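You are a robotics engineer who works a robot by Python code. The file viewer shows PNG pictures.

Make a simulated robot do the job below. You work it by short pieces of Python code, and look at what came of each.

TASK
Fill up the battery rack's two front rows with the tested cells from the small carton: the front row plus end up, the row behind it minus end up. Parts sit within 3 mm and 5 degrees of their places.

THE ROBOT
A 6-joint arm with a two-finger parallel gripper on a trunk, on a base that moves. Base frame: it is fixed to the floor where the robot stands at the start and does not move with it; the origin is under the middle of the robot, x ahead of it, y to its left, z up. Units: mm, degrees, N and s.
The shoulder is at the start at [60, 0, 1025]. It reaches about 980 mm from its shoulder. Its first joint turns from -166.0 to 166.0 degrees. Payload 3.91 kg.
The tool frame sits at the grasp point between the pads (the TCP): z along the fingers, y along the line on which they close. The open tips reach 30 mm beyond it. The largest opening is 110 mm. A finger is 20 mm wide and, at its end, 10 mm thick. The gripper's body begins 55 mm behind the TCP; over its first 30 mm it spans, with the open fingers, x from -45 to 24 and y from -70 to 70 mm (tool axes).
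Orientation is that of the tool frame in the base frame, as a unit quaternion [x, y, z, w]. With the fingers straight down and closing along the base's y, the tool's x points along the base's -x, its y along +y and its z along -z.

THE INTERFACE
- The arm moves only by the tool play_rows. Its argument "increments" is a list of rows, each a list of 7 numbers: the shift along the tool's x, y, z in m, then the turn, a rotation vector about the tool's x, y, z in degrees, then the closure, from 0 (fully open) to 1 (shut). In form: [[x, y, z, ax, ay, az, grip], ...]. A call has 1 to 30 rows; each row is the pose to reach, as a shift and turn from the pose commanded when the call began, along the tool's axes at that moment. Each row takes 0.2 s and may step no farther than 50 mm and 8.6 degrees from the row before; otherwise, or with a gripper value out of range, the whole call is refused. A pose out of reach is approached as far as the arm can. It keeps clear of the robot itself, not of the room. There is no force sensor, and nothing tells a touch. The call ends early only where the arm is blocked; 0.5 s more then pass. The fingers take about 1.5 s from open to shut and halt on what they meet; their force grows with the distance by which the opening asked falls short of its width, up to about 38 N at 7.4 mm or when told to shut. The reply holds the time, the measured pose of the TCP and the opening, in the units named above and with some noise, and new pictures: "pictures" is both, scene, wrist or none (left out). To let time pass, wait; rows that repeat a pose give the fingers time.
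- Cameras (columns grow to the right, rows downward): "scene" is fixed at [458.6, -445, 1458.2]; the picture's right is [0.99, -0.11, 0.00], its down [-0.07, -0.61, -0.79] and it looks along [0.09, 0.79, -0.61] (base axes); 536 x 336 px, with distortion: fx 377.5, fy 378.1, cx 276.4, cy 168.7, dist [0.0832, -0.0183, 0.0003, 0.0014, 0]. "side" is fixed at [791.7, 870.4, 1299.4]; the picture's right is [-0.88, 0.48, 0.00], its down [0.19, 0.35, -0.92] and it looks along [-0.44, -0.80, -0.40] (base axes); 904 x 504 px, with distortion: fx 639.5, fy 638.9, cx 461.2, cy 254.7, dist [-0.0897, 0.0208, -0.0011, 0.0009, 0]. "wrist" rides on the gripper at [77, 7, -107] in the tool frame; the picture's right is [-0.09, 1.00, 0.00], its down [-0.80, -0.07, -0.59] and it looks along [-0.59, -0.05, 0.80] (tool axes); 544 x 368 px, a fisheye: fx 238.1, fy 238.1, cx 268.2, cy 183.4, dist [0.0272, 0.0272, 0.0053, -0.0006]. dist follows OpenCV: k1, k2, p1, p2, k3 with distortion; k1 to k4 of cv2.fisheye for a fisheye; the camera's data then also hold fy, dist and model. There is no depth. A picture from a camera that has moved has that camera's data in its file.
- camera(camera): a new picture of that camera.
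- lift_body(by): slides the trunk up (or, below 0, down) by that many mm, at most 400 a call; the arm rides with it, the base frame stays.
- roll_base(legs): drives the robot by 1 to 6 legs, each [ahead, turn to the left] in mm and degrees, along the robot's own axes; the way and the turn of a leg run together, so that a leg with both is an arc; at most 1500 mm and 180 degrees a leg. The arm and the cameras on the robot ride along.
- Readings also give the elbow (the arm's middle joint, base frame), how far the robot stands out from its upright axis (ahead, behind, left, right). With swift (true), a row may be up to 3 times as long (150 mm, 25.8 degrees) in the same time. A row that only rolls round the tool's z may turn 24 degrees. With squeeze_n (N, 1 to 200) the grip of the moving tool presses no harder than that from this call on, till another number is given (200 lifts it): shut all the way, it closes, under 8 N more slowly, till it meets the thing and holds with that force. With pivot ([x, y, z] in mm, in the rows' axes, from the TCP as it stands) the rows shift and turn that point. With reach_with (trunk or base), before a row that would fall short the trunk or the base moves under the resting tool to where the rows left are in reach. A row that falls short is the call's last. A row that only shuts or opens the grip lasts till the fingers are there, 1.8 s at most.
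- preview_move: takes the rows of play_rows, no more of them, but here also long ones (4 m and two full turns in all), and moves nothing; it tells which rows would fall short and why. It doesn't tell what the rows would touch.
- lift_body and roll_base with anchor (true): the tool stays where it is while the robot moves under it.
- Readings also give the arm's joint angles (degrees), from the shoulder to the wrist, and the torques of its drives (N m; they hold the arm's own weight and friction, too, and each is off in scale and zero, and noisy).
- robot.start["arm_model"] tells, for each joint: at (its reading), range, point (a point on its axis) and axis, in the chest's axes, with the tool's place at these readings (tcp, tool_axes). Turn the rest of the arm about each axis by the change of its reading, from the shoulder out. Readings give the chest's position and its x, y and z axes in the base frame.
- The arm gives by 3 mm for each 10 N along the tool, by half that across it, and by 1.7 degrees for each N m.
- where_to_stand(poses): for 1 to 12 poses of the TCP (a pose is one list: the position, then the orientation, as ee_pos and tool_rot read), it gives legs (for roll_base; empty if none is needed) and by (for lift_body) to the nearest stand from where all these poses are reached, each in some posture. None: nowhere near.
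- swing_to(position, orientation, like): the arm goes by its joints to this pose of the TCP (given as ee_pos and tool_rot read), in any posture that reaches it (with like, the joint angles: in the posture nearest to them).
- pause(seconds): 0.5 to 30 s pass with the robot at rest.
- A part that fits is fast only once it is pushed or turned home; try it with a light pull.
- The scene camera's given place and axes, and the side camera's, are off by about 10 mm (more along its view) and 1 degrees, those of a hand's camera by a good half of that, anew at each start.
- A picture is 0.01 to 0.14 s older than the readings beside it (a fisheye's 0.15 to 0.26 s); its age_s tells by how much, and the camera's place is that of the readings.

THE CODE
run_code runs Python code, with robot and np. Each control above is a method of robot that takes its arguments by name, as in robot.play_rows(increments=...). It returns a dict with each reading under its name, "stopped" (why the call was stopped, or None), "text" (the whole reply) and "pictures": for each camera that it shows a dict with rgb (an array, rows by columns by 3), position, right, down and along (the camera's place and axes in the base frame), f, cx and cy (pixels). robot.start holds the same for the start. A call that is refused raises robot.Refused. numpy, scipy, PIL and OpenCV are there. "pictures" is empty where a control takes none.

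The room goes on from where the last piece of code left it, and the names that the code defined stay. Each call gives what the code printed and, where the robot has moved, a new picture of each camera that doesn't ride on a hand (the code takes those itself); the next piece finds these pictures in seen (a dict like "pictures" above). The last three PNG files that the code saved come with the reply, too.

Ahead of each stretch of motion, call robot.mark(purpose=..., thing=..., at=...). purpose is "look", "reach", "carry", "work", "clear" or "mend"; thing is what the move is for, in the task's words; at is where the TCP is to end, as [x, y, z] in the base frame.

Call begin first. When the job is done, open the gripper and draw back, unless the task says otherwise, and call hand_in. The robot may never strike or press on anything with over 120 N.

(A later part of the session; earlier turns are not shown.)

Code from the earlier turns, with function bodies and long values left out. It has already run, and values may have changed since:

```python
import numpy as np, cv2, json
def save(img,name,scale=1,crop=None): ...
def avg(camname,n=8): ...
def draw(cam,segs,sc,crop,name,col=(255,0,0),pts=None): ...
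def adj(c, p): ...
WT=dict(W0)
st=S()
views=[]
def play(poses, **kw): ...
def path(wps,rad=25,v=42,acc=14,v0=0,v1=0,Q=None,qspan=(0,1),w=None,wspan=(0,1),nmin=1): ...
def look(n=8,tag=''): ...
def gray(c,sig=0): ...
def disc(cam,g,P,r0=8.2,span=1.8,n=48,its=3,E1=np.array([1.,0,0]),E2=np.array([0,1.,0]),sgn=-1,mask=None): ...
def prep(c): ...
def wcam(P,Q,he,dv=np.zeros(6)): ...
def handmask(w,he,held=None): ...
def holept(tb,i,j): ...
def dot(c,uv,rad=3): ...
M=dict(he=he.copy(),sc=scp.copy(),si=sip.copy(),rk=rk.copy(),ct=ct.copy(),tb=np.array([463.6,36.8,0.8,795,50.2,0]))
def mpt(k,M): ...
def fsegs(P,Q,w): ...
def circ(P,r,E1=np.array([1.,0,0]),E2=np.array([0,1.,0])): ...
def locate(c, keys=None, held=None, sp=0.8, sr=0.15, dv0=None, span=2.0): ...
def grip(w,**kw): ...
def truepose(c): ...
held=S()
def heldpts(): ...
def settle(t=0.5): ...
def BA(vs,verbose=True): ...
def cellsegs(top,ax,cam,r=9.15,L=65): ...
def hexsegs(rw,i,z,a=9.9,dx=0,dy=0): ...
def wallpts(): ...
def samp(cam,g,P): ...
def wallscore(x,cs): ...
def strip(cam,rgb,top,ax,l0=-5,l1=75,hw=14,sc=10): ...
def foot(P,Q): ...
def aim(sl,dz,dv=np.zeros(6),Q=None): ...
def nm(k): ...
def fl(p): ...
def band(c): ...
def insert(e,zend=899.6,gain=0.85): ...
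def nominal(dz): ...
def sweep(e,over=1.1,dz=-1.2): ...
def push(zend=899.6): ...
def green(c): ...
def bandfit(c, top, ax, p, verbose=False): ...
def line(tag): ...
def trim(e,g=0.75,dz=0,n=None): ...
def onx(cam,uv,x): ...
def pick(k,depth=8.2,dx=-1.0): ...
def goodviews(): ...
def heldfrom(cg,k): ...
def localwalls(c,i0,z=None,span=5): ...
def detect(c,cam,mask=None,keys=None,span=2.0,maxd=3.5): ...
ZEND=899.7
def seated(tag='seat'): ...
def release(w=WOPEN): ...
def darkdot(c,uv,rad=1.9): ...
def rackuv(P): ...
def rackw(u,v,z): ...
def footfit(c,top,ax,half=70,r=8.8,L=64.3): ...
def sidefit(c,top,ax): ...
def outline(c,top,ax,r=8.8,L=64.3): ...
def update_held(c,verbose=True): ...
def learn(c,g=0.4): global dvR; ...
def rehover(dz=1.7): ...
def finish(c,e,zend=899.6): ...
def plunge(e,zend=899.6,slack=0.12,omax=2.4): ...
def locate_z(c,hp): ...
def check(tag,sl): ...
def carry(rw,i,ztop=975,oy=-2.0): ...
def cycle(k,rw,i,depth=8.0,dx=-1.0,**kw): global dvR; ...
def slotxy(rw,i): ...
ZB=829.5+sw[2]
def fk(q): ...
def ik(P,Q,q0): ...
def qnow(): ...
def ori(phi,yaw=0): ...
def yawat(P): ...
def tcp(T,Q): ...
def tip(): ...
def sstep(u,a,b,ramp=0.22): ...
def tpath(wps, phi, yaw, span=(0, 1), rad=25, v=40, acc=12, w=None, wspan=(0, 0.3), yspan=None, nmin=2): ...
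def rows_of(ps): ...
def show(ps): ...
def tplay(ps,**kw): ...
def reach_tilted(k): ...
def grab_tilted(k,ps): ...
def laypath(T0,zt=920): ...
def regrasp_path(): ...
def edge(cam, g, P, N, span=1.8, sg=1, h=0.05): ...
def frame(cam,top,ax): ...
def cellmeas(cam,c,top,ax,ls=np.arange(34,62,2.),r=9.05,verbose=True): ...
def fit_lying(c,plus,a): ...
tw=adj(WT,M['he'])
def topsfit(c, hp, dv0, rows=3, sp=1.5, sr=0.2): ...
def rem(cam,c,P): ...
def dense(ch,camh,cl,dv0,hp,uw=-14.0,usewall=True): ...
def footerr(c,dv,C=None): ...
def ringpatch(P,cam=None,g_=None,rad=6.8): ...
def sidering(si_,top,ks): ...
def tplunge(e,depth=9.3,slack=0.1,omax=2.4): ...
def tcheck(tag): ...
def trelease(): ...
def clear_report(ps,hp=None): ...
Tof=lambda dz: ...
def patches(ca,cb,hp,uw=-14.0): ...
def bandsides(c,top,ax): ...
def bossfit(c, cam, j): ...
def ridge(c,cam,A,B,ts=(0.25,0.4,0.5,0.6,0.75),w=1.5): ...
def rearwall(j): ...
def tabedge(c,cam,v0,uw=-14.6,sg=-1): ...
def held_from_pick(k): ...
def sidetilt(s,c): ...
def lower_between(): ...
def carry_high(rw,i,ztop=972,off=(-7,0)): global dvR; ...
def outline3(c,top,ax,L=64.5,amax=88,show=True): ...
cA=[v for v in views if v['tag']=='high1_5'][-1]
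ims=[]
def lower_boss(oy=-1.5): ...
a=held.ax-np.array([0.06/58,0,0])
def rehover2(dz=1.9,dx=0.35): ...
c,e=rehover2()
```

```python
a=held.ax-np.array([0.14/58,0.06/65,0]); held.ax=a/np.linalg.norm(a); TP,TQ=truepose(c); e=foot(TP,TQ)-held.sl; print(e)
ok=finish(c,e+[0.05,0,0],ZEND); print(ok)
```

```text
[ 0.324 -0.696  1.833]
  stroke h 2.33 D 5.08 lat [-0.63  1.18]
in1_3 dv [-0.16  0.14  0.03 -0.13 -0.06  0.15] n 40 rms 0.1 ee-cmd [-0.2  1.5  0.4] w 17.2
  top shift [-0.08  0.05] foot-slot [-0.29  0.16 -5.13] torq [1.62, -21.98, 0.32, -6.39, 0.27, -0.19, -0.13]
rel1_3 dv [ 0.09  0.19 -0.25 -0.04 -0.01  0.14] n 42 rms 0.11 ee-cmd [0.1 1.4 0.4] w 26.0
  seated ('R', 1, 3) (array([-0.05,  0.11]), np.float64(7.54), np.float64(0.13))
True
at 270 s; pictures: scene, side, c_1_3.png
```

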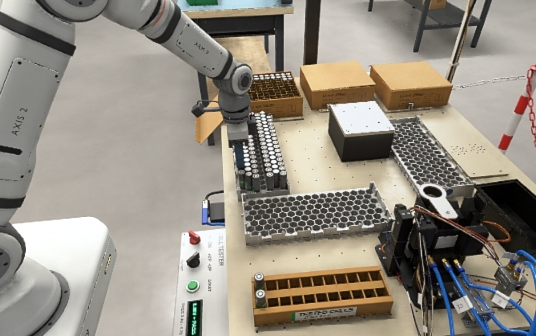

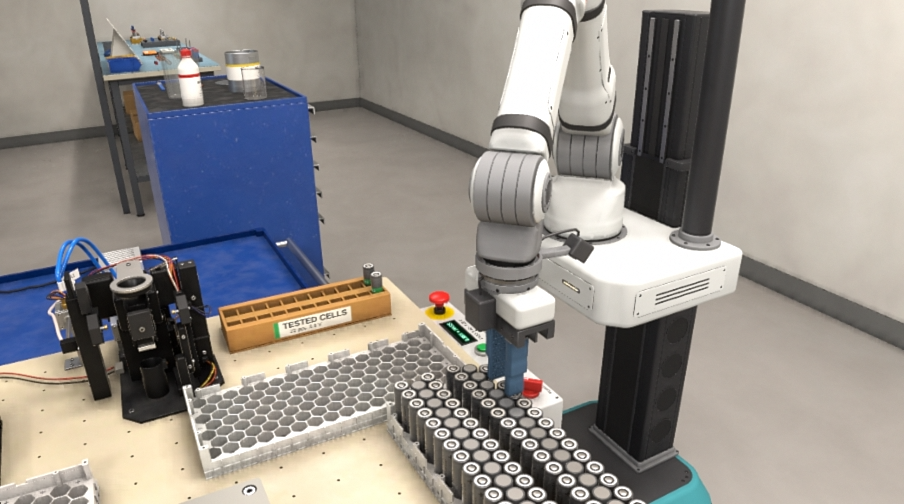

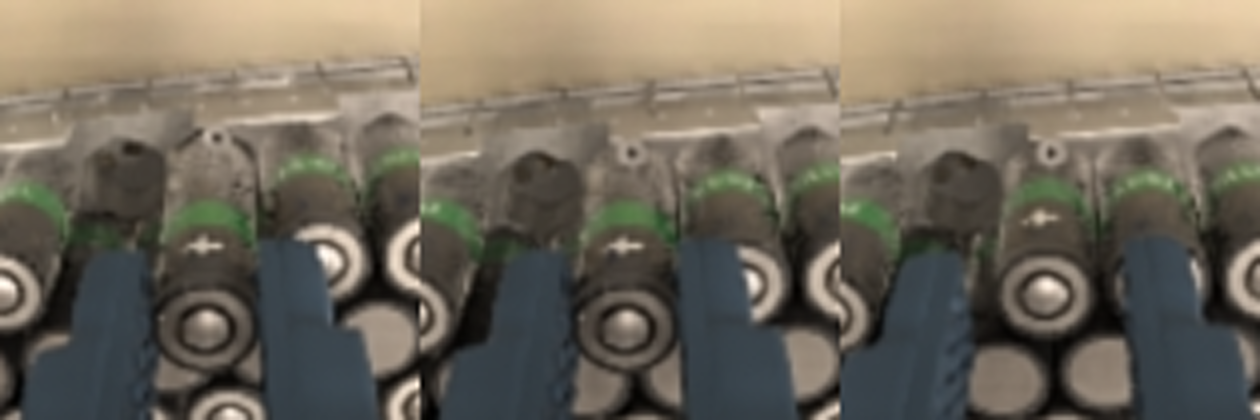

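```python
pick(('A',0),depth=10.2,dx=0.1); c,e,s=carry_high(1,2,off=(-7,0)); print(held.top,held.ax); sol=outline3(c,held.top,held.ax); sidetilt(s,c)
```

```text
gripA0 dv [-0.66  0.36 -0.18 -0.07  0.03  0.13] n 8 rms 0.05 ee-cmd [-0.4 -0.3 -0.7] w 16.7
  top moved [0.01 0.12] r 7.52 held [-0.78 -0.17 19.92] [-0.001 -0.     1.   ]
high1_2 dv [ 0.8   1.97  1.56 -0.13  0.09  0.15] n 68 rms 0.1 ee-cmd [ 0.6  1.7 -1.5] w 16.7
  top shift [ 0.03 -0.07] foot-slot [-6.58  1.75 56.01] torq [1.72, -19.53, 0.4, -6.66, 0.07, -0.07, -0.16]
  top [-0.03 -0.07] band [0.08 0.04] sides [-0.15  0.6   0.15  0.45] outline 0.44 (0.63) -> foot change 0.39 0.03 slip -0.02
  e [-6.97  1.71 55.99]
[-0.827 -0.237 19.941] [0.006 0.    1.   ]
high1_2 dx dy dr [ 0.28 -0.06 -0.57] 
  o [-0.14 -0.73 -0.73 -0.38 -0.22 -0.24 -0.28 -0.3  -0.25 -0.38 -0.41 -0.62 -0.53 -0.32 -0.12 -0.17 -0.16 -0.42 -0.54 -0.6  -1.72 -1.14 -0.11] 
  s [27. 30. 36. 48. 59. 56. 50. 48. 51. 48. 45. 49. 51. 56. 54. 44. 42. 48. 45. 34. 20. 21. 35.]
[[ 4.    0.27  0.12 -1.3  11.98 -0.78]
 [ 7.    1.82 -0.19 -1.81 13.88 -1.82]
 [10.   -0.93  0.68 -1.45 30.63 -0.26]
 [13.   -0.66  0.69 -1.15 31.83 -0.24]
 [16.   -1.83 -0.19 -1.33 32.54  0.25]
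 [19.   -1.81 -1.06 -1.43 34.72  0.19]
 [22.    0.66 33.28 -1.1  36.14 -0.88]
 [25.    0.33 41.35 -0.77 73.15 -0.55]
 [28.    0.32 26.6  -0.88 68.36 -0.6 ]
 [31.    0.52 26.3  -0.97 60.95 -0.75]
 [34.    0.65 24.37 -0.83 64.65 -0.74]
 [37.    0.69 35.26 -0.84 71.65 -0.77]
 [40.    0.62 33.31 -0.86 67.35 -0.74]
 [43.    0.87 65.46 -0.88 62.81 -0.87]
 [46.    0.68 64.14 -0.88 65.46 -0.78]
 [49.    0.43 62.39 -0.84 68.18 -0.64]
 [52.    0.44 57.85 -0.82 67.96 -0.63]
 [55.    0.18 50.93 -0.83 66.86 -0.51]
 [58.   -1.14 15.42 -0.96 63.88  0.09]
 [61.   -1.   27.5  -1.18 24.69 -0.09]]
foot [2.21 1.92 2.1  1.98 1.81 1.7  1.67 1.72 1.8  1.35 1.23 0.93 0.92]
at 277 s; pictures: scene, side, wr.png, a.png
```

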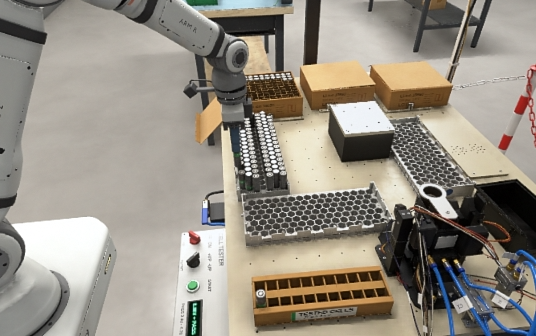

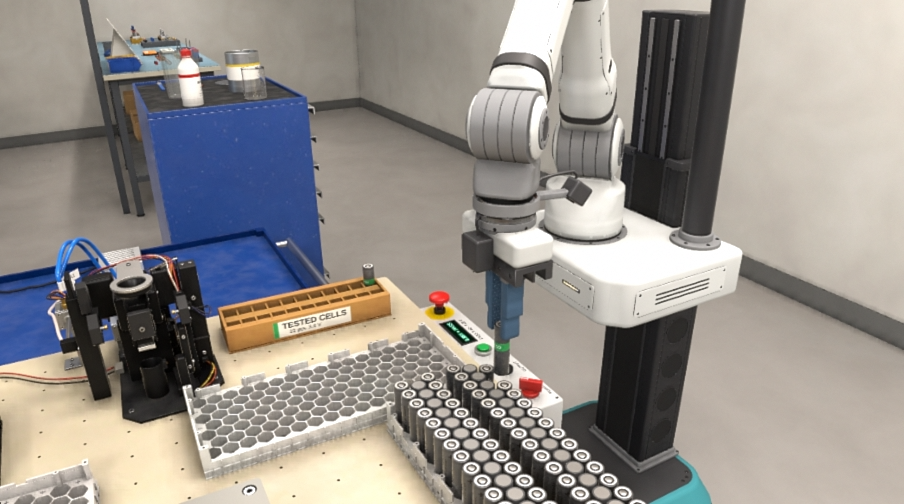

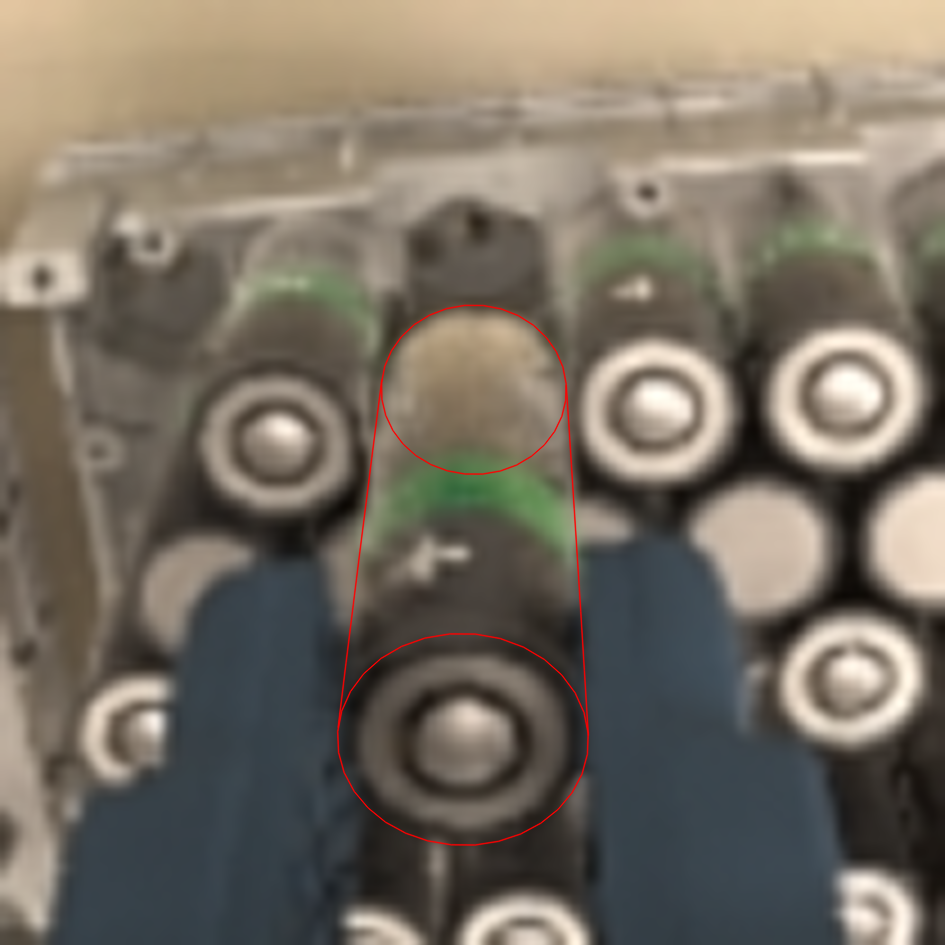

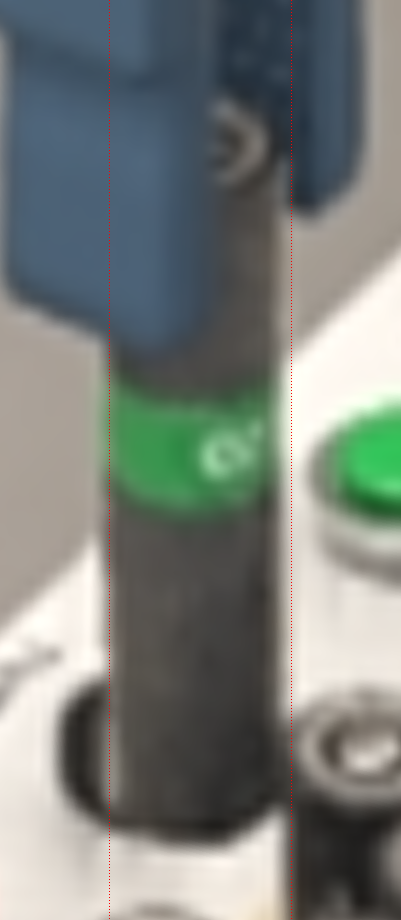

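```python
def lower_between(oy=0):
    held.top0,held.ax0,held.sa=held.top.copy(),held.ax.copy(),0.003; t=nominal(2.1)
    play(path([t+[-7,oy,44],t+[0,0,8],t+[0.1,0,0]],rad=[3,4],acc=9)); settle()
    c,e=line('hover%d_%d'%held.k[1:]); tw['rgb']=c['rgb']; draw(tw,cellsegs(held.top,held.ax,tw),9,(215,85,320,190),'wr.png'); return c,e
dvR=np.array([0.3,0.2,-0.4]); c,e=lower_between(-1.2)
```

```text
hover1_2 dv [ 0.44  1.61 -0.55 -0.05  0.09  0.16] n 51 rms 0.12 ee-cmd [ 0.9  2.5 -0.8] w 16.7
  top shift [-0.08  0.02] foot-slot [0.11 1.35 1.95] torq [1.34, -21.0, 0.3, -6.39, 0.07, 0.03, -0.09]
  top [0.08 0.02] band [-0.01 -0.15] sides [-0.35  0.46  0.9   0.59] outline -0.52 (0.34) -> foot change -0.23 -0.03 slip -0.05
  e [0.34 1.34 1.9 ]
at 279 s; pictures: scene, side, wr.png
```

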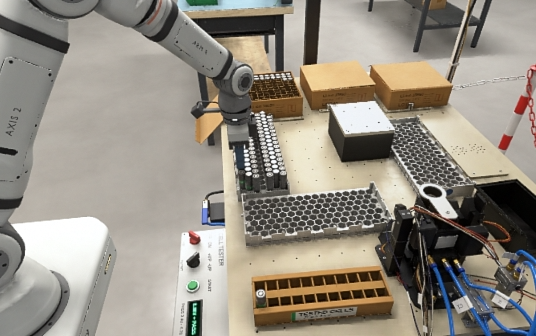

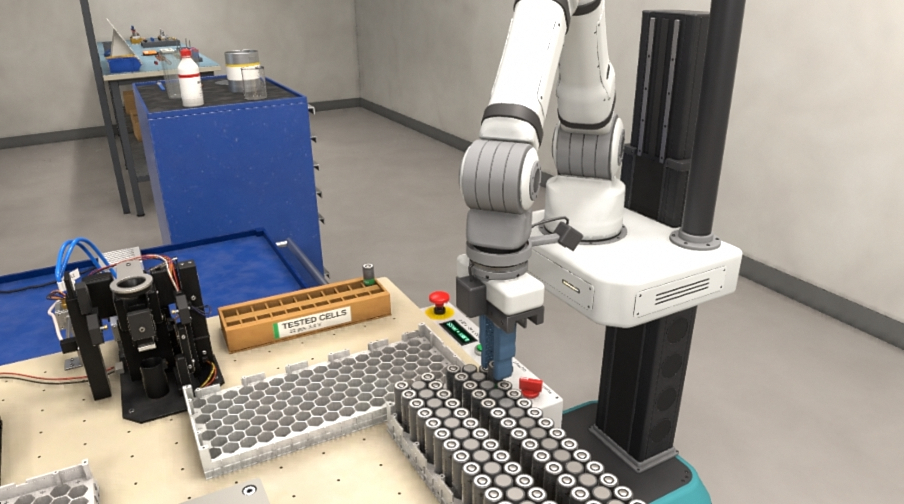

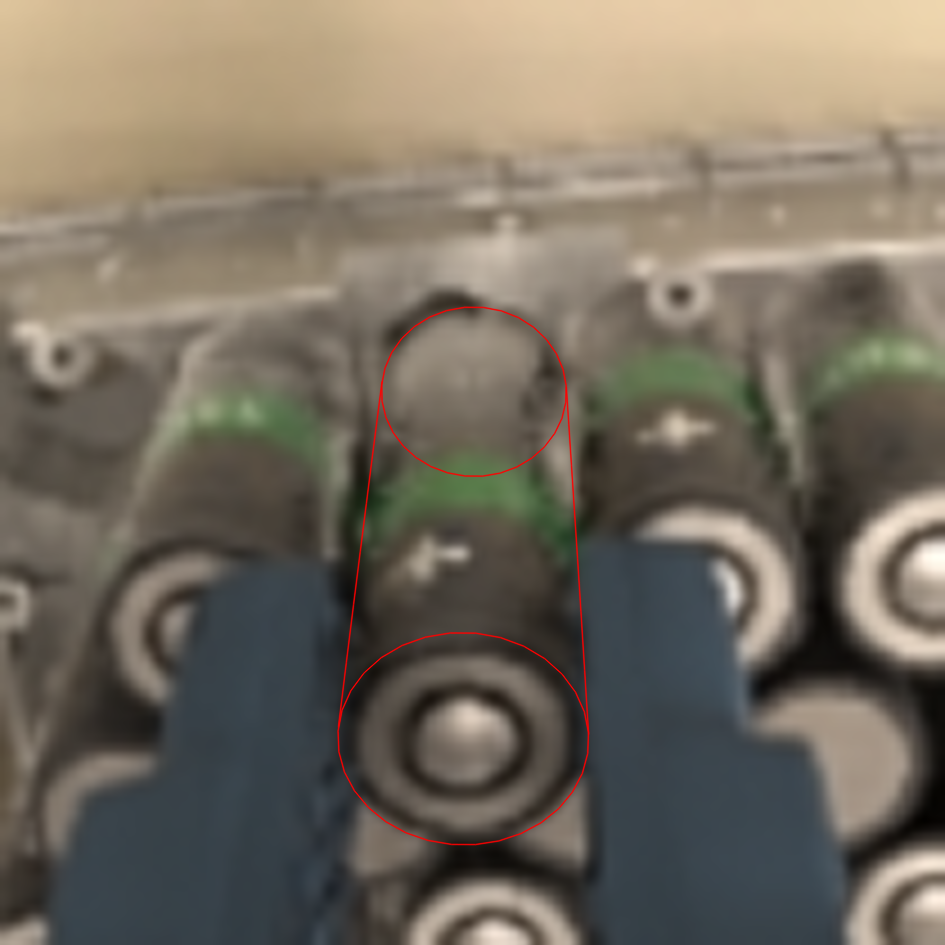

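```python
ok=finish(c,e+[-0.08,0,0],ZEND); print(ok)
```

```text
stroke h 2.40 D 4.87 lat [-0.46 -2.36]
in1_2 dv [-0.13  0.28 -0.4   0.13  0.12  0.13] n 49 rms 0.12 ee-cmd [1.3 2.2 0. ] w 16.7
  top shift [-0.03 -0.  ] foot-slot [-0.66 -0.29 -5.76] torq [0.87, -20.01, 0.32, -6.51, 0.16, -0.05, -0.12]
rel1_2 dv [ 0.1   1.11 -0.65 -0.14  0.06  0.2 ] n 48 rms 0.09 ee-cmd [1.5 2.5 0. ] w 26.0
  seated ('R', 1, 2) (array([-0.09,  0.11]), np.float64(7.63), np.float64(0.2))
True
at 281 s; pictures: scene, side, c_1_2.png
```

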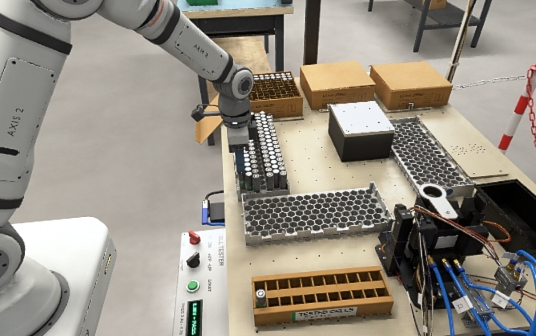

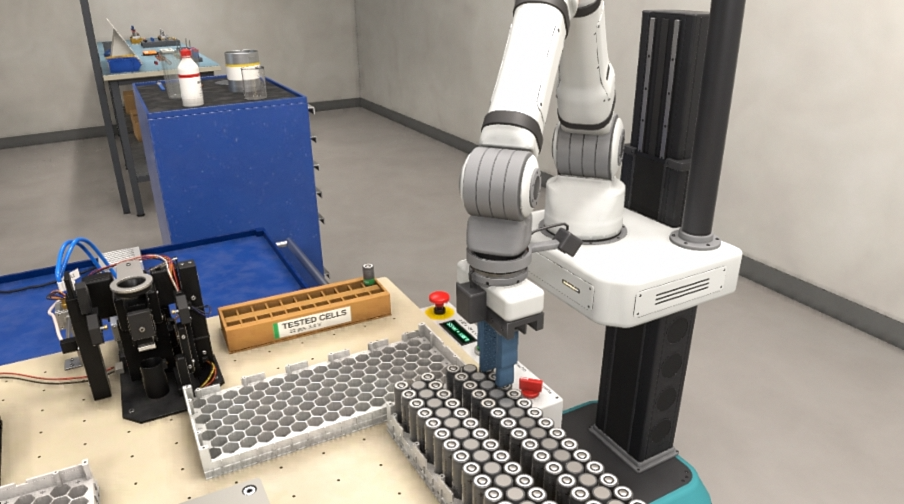

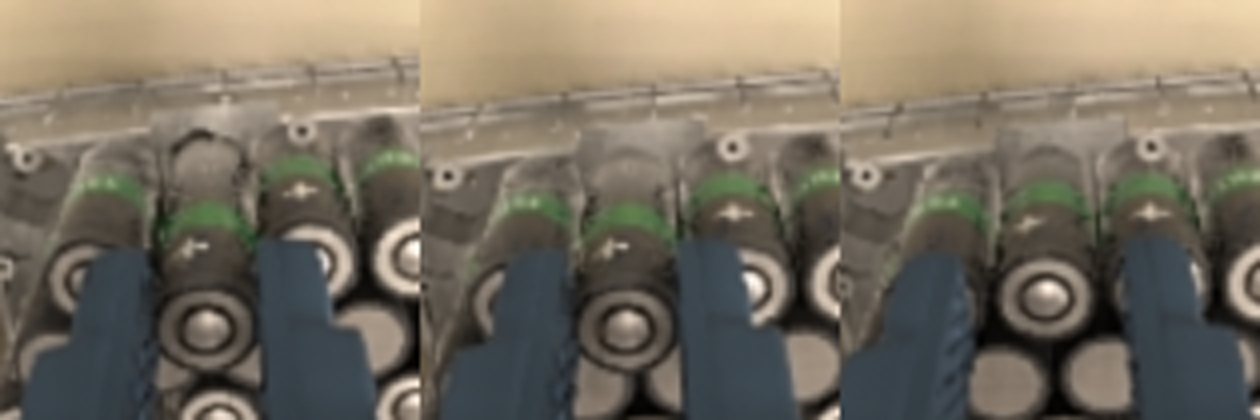

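```python
ims=[]
for tag,z in (('high1_2',840),('rel1_2',840),('high1_2',ZB)):
    cc=[v for v in views if v['tag']==tag][-1]; a=np.arange(-22,22,1/12); V,U=np.meshgrid(a,a); yw=np.radians(M['rk'][2])
    P=np.stack([M['rk'][0]+np.cos(yw)*U-np.sin(yw)*V,M['rk'][1]+np.sin(yw)*U+np.cos(yw)*V,0*U+z],-1); im=rem(cc['cam'],cc,P).copy()
    cv2.circle(im,(264,264),int(9.05*12),(255,0,0),1); im[::6,24::60]=(0,0,255); im[24::60,::6]=(0,0,255); ims.append(im)
save(np.hstack(ims),'a.png')
```

```text
at 281 s; pictures: a.png
```

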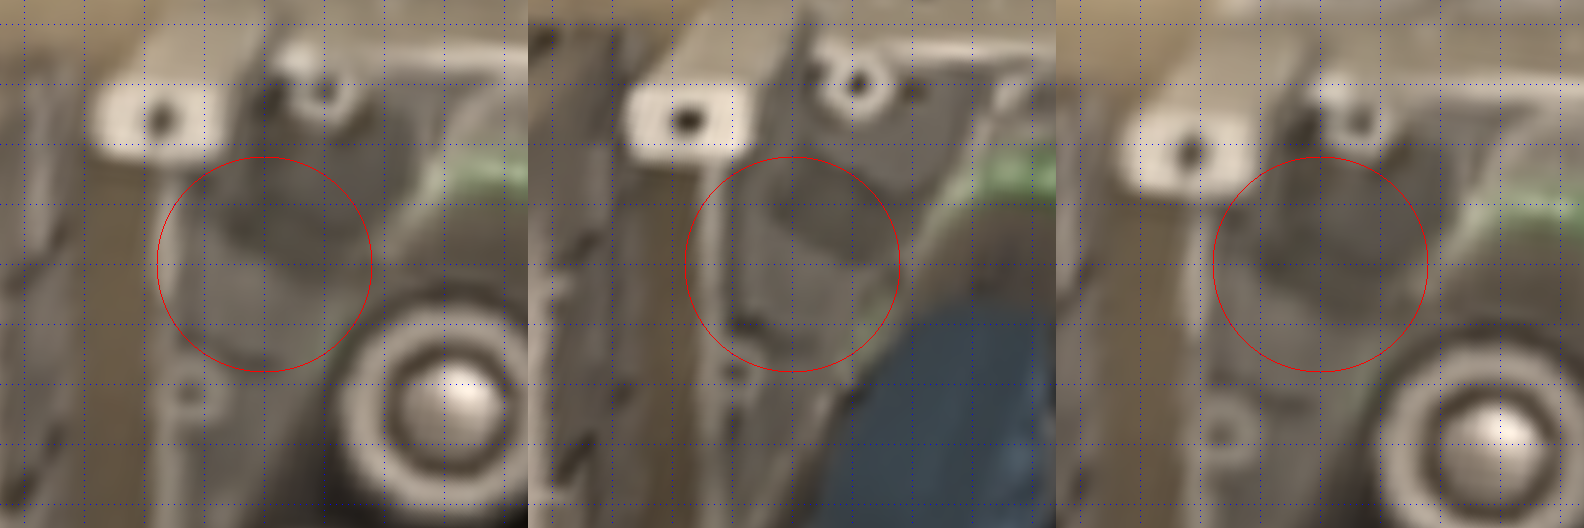

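```python
pick(('B',0),depth=10.2,dx=0.1); c,e,s=carry_high(1,0,off=(-1,-3)); print(held.top,held.ax); sol=outline3(c,held.top,held.ax); sidetilt(s,c)
```

```text
gripB0 dv [ 0.29  1.24  0.02 -0.22  0.08  0.13] n 7 rms 0.17 ee-cmd [0.6 0.9 0.4] w 17.2
  top moved [0.43 0.96] r 7.54 held [-0.26 -0.15 20.12] [-0.001 -0.007  1.   ]
high1_0 dv [ 0.33  0.02  3.08 -0.07  0.1   0.15] n 80 rms 0.1 ee-cmd [ 0.6 -0.7  0.1] w 17.2
  top shift [-0.04  0.03] foot-slot [-0.91 -2.88 57.53] torq [1.01, -18.05, 0.33, -6.5, 0.09, -0.03, -0.08]
  top [0.04 0.03] band [-0.08 -0.07] sides [-0.65  0.76  0.3   0.2 ] outline 0.40 (0.53) -> foot change 0.3 -0.09 slip -0.08
  e [-1.21 -2.94 57.44]
[-0.298 -0.117 20.201] [ 0.004 -0.008  1.   ]
high1_0 dx dy dr [-0.15 -0.34 -0.  ] 
  o [ 0.79  0.25  0.34  0.22 -0.01  0.07  0.33 -0.27 -0.23 -0.02 -0.16 -0.24 -0.15 -0.15 -0.26 -0.12 -0.43 -0.91 -1.05 -1.06 -1.18 -0.34  0.45] 
  s [52. 41. 48. 48. 50. 50. 34. 38. 49. 58. 63. 61. 57. 47. 47. 36. 33. 47. 48. 45. 38. 29. 33.]
[[ 4.    1.32  0.02 -1.01  3.34 -1.16]
 [ 7.    1.82  0.11 -1.82  8.75 -1.82]
 [10.    1.22  0.67 -1.1  14.46 -1.16]
 [13.    1.32  0.53 -0.56 33.56 -0.94]
 [16.    1.82 -0.01 -1.22 33.23 -1.52]
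 [19.    1.57  1.36 -0.47 66.85 -1.02]
 [22.    0.15 29.68 -0.47 73.84 -0.31]
 [25.   -0.09 37.05 -0.54 69.68 -0.23]
 [28.   -0.24 26.2  -0.53 56.12 -0.14]
 [31.   -0.16 22.07  1.82 24.94  0.99]
 [34.   -0.06 21.11 -0.41 68.42 -0.18]
 [37.   -0.09 52.86 -1.48 24.94 -0.69]
 [40.   -0.01 72.87 -1.8  34.54 -0.89]
 [43.    0.02 77.21 -1.8  35.79 -0.91]
 [46.    0.07 79.62  1.16 60.51  0.55]
 [49.    0.1  76.28 -1.8  29.88 -0.95]
 [52.    0.21 39.98 -0.75 48.72 -0.48]
 [55.    0.08 19.43 -0.49 72.26 -0.28]
 [58.    0.09 24.18 -0.51 67.58 -0.3 ]
 [61.   -1.06 11.26 -0.49 67.49  0.29]]
foot [1.79 2.16 1.94 1.77 1.78 1.77 1.72 1.73 1.74 1.78 1.97 1.97 1.84]
at 288 s; pictures: scene, side, wr.png, a.png
```

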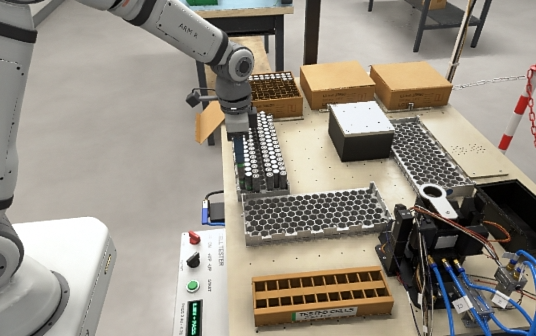

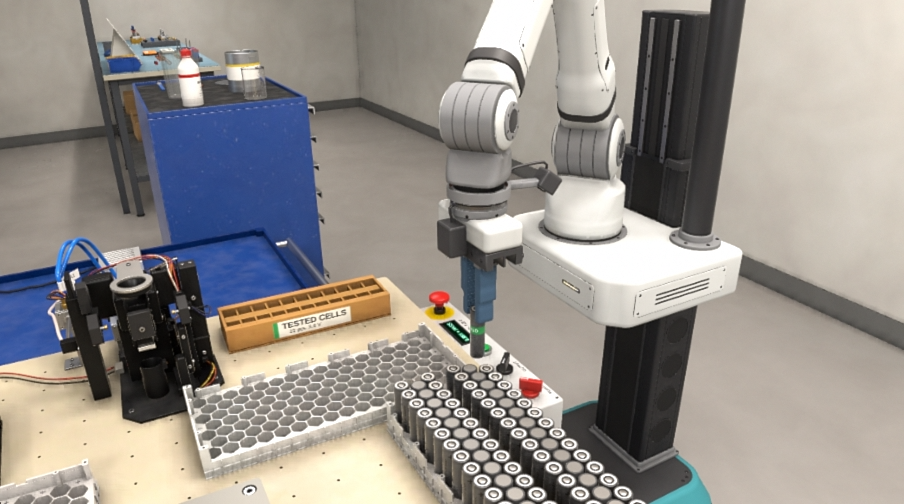

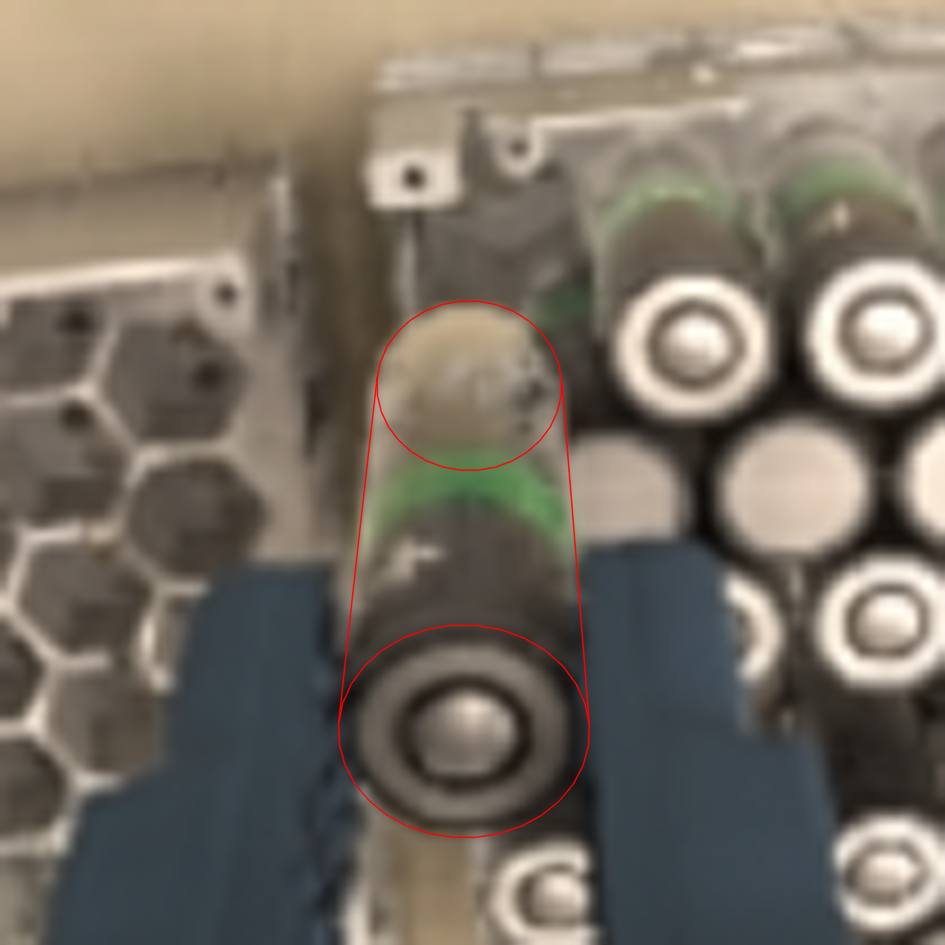

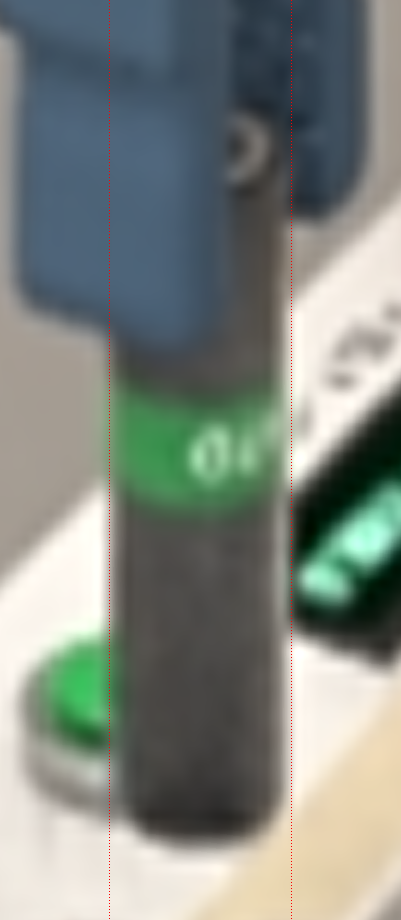

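```python
a=held.ax-np.array([0.08/58,0.1/65,0]); held.ax=a/np.linalg.norm(a); dvR=np.array([0.2,0.2,-0.4])
held.top0,held.ax0,held.sa=held.top.copy(),held.ax.copy(),0.003; t=nominal(2.1)
ps=path([t+[-0.5,-2.2,44],t+[1.5,0,26],t+[1.5,0,9],t+[0.6,0,0]],rad=[3,2,2],acc=7,v=14); print([(p[0]-t).round(1).tolist() for p in ps])
play(ps); settle()
c,e=check('hover1_0',held.sl); sv=(held.top.copy(),held.ax.copy()); update_held(c); held.top,held.ax=sv; outline3(c,held.top,held.ax)
tw['rgb']=c['rgb']; im=draw(tw,cellsegs(held.top,held.ax,tw),9,(215,85,320,190),'wr.png')
```

```text
[[-0.8, -2.5, 48.5], [0.1, -1.6, 39.0], [1.4, -0.1, 26.0], [1.5, 0.0, 12.9], [0.9, 0.0, 3.4], [0.6, 0.0, 0.0]]
hover1_0 dv [ 0.21 -1.35  0.33  0.01  0.13  0.19] n 56 rms 0.09 ee-cmd [ 0.5 -0.4  0.4] w 17.2
  top shift [-0.   -0.03] foot-slot [ 0.42 -1.54  2.83] torq [1.33, -19.57, 0.3, -5.98, 0.03, 0.03, -0.09]
  top [ 0.   -0.04] band [-0.13  0.04] sides [-0.3   0.57  0.65  0.8 ] outline 0.16 (0.33) -> foot change 0.04 0.2 slip 0.0
hover1_0 dx dy dr [-0.21 -0.56  0.35] 
  o [ 0.17 -0.53  0.93  0.7   0.65  1.12  1.73  1.62 -0.4  -0.06 -0.03  0.34  0.16  0.27  0.53 -0.33 -0.08 -0.34 -0.28 -0.28 -0.36 -0.18  0.08] 
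  s [16.  1. 16. 53. 26.  1.  5.  7. 23. 60. 72. 38. 15. 49. 47. 10. 29. 35. 31. 31. 31. 16. 15.]
at 290 s; pictures: scene, side, wr.png
```

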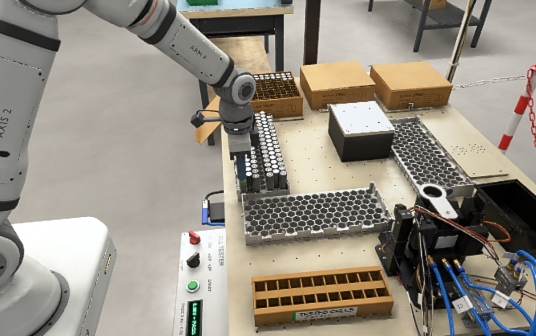

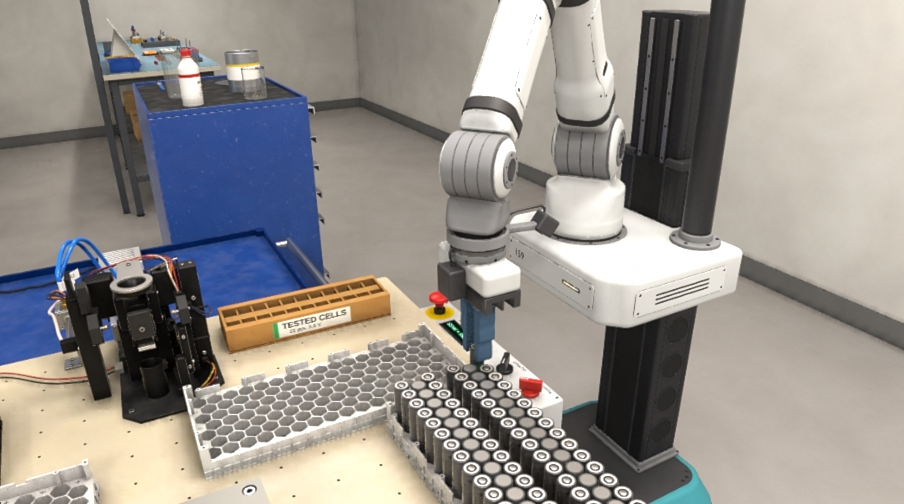

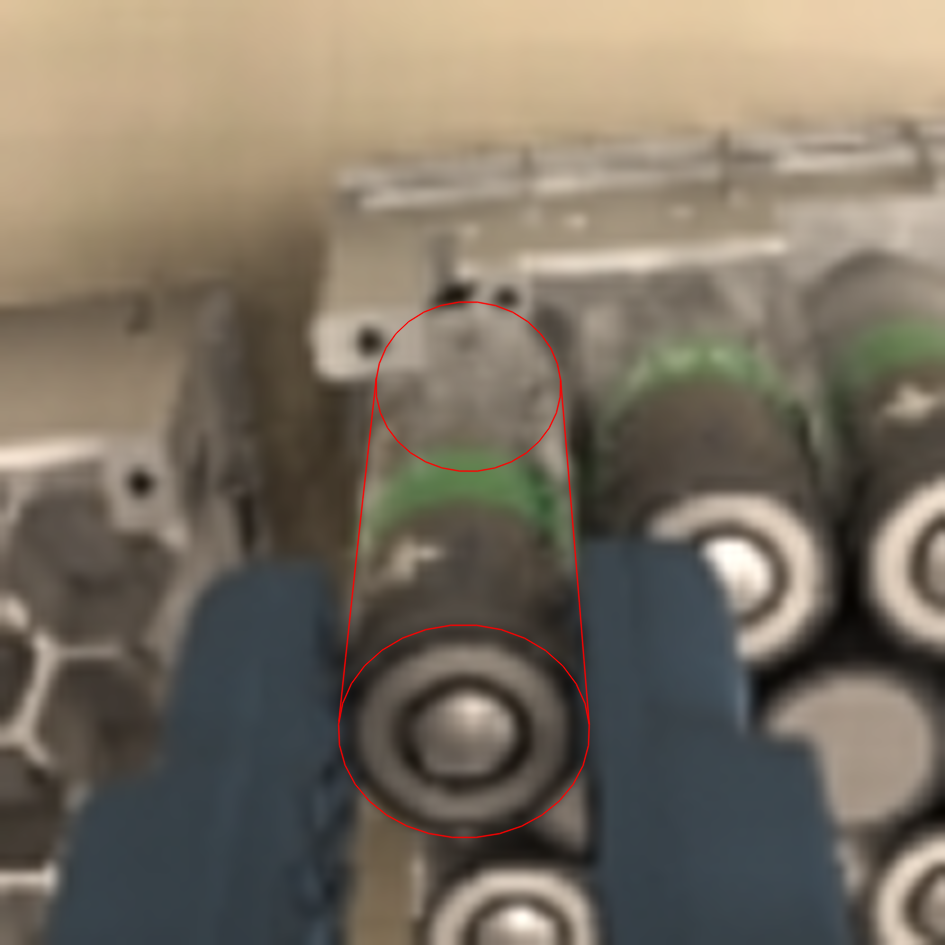

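```python
a=held.ax+np.array([0,0.13/65,0]); held.ax=a/np.linalg.norm(a); TP,TQ=truepose(c); e=foot(TP,TQ)-held.sl; print(e)
ok=finish(c,e,ZEND); print(ok)
```

```text
[ 0.419 -1.406  2.825]
  stroke h 3.33 D 5.19 lat [-0.57  1.9 ]
in1_0 dv [ 0.02 -0.03 -0.54 -0.19  0.15  0.17] n 46 rms 0.09 ee-cmd [-0.6 -0.3 -0.8] w 17.2
  top shift [-0.   -0.07] foot-slot [-0.39  0.12 -6.12] torq [1.99, -19.05, 0.32, -5.21, -0.02, 0.05, -0.12]
rel1_0 dv [-0.06 -0.76 -0.51  0.2   0.06  0.16] n 46 rms 0.1 ee-cmd [-0.5 -0.3 -0.8] w 26.2
  seated ('R', 1, 0) (array([-0.27, -0.04]), np.float64(7.54), np.float64(0.1))
True
at 292 s; pictures: scene, side, c_1_0.png
```

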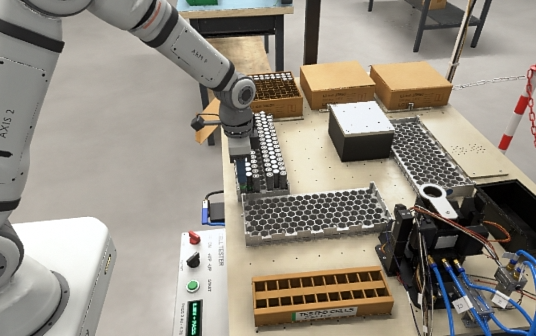

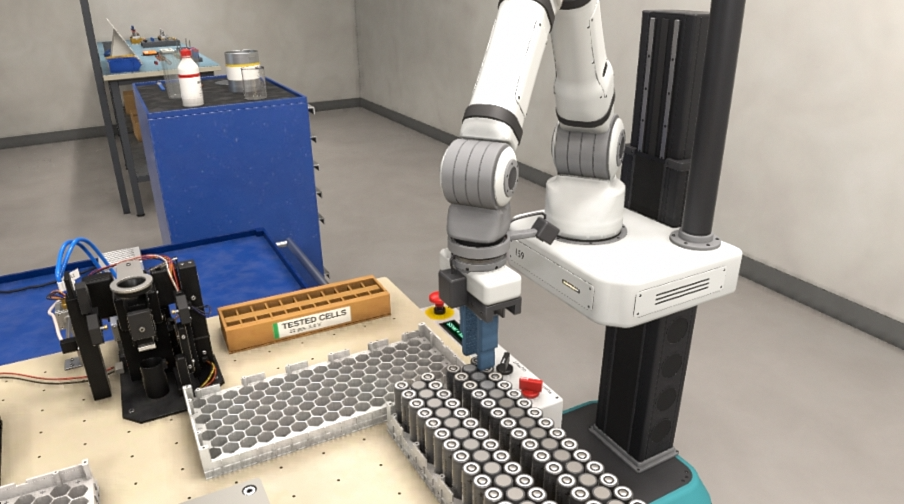

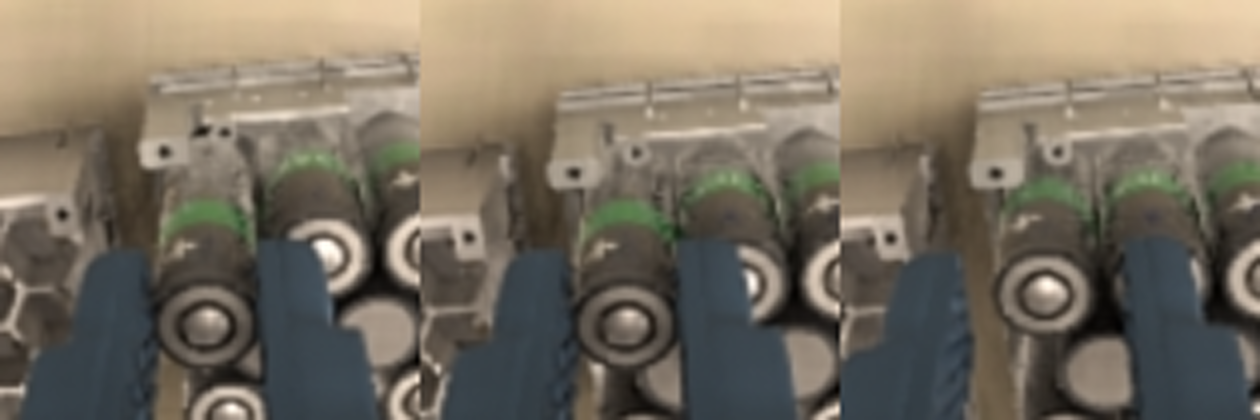

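```python
p0=st.P.copy(); t=p0+[0,0,130]
robot.mark(purpose='clear',thing='battery rack',at=fl(t))
play(path([t],acc=10,w=110,wspan=(0.25,1),nmin=8)); print(st.r['text'])
fin=look(16,tag='final'); si_=avg('side',16); sc_=avg('scene',16); sic=adj(si_,M['si']); scc=adj(sc_,M['sc'])
cam=locate(fin,sp=3,dv0=[0,0,-1,0,0,0]); save(fin['rgb'],'wr.png',4,(230,60,544,230)); save(si_['rgb'],'a.png',5,(380,340,700,504)); save(sc_['rgb'],'b.png',7,(200,95,320,210))
```

```text
clock: 293.6
ee_pos: [458.8, 298.7, 1028.6]
tool_rot: [-0.002, 1.0, 0.001, 0.002]
gripper_width: 109.9
joint angles: [-36.8, 18.3, 0.0, 102.8, 0.0, 58.7, 36.6]
joint torques: [1.2, -16.56, 0.19, -7.35, 0.06, 0.03, -0.09]
elbow: [187.7, 98.4, 1395.4]
joints allow a turn about the tool's z of: [130.0, -210.0]
trunk travel left (down, up): [-450.0, 160.0]
robot x, y, heading: [-2.0, -1.6, 0.0]
stands out: [516.0, 260.0, 369.0, 263.0]
chest position: [-0.1, 0.8, 1025.0]
chest axes: [[1.0, 0.0, 0.0], [0.0, 1.0, 0.0], [0.0, 0.0, 1.0]]
final dv [ 0.41  0.44 -1.69  0.13 -0.18  0.18] n 89 rms 0.09 ee-cmd [ 0.   0.7 -1.1] w 109.9
at 294 s; pictures: scene, side, wr.png, a.png, b.png
```

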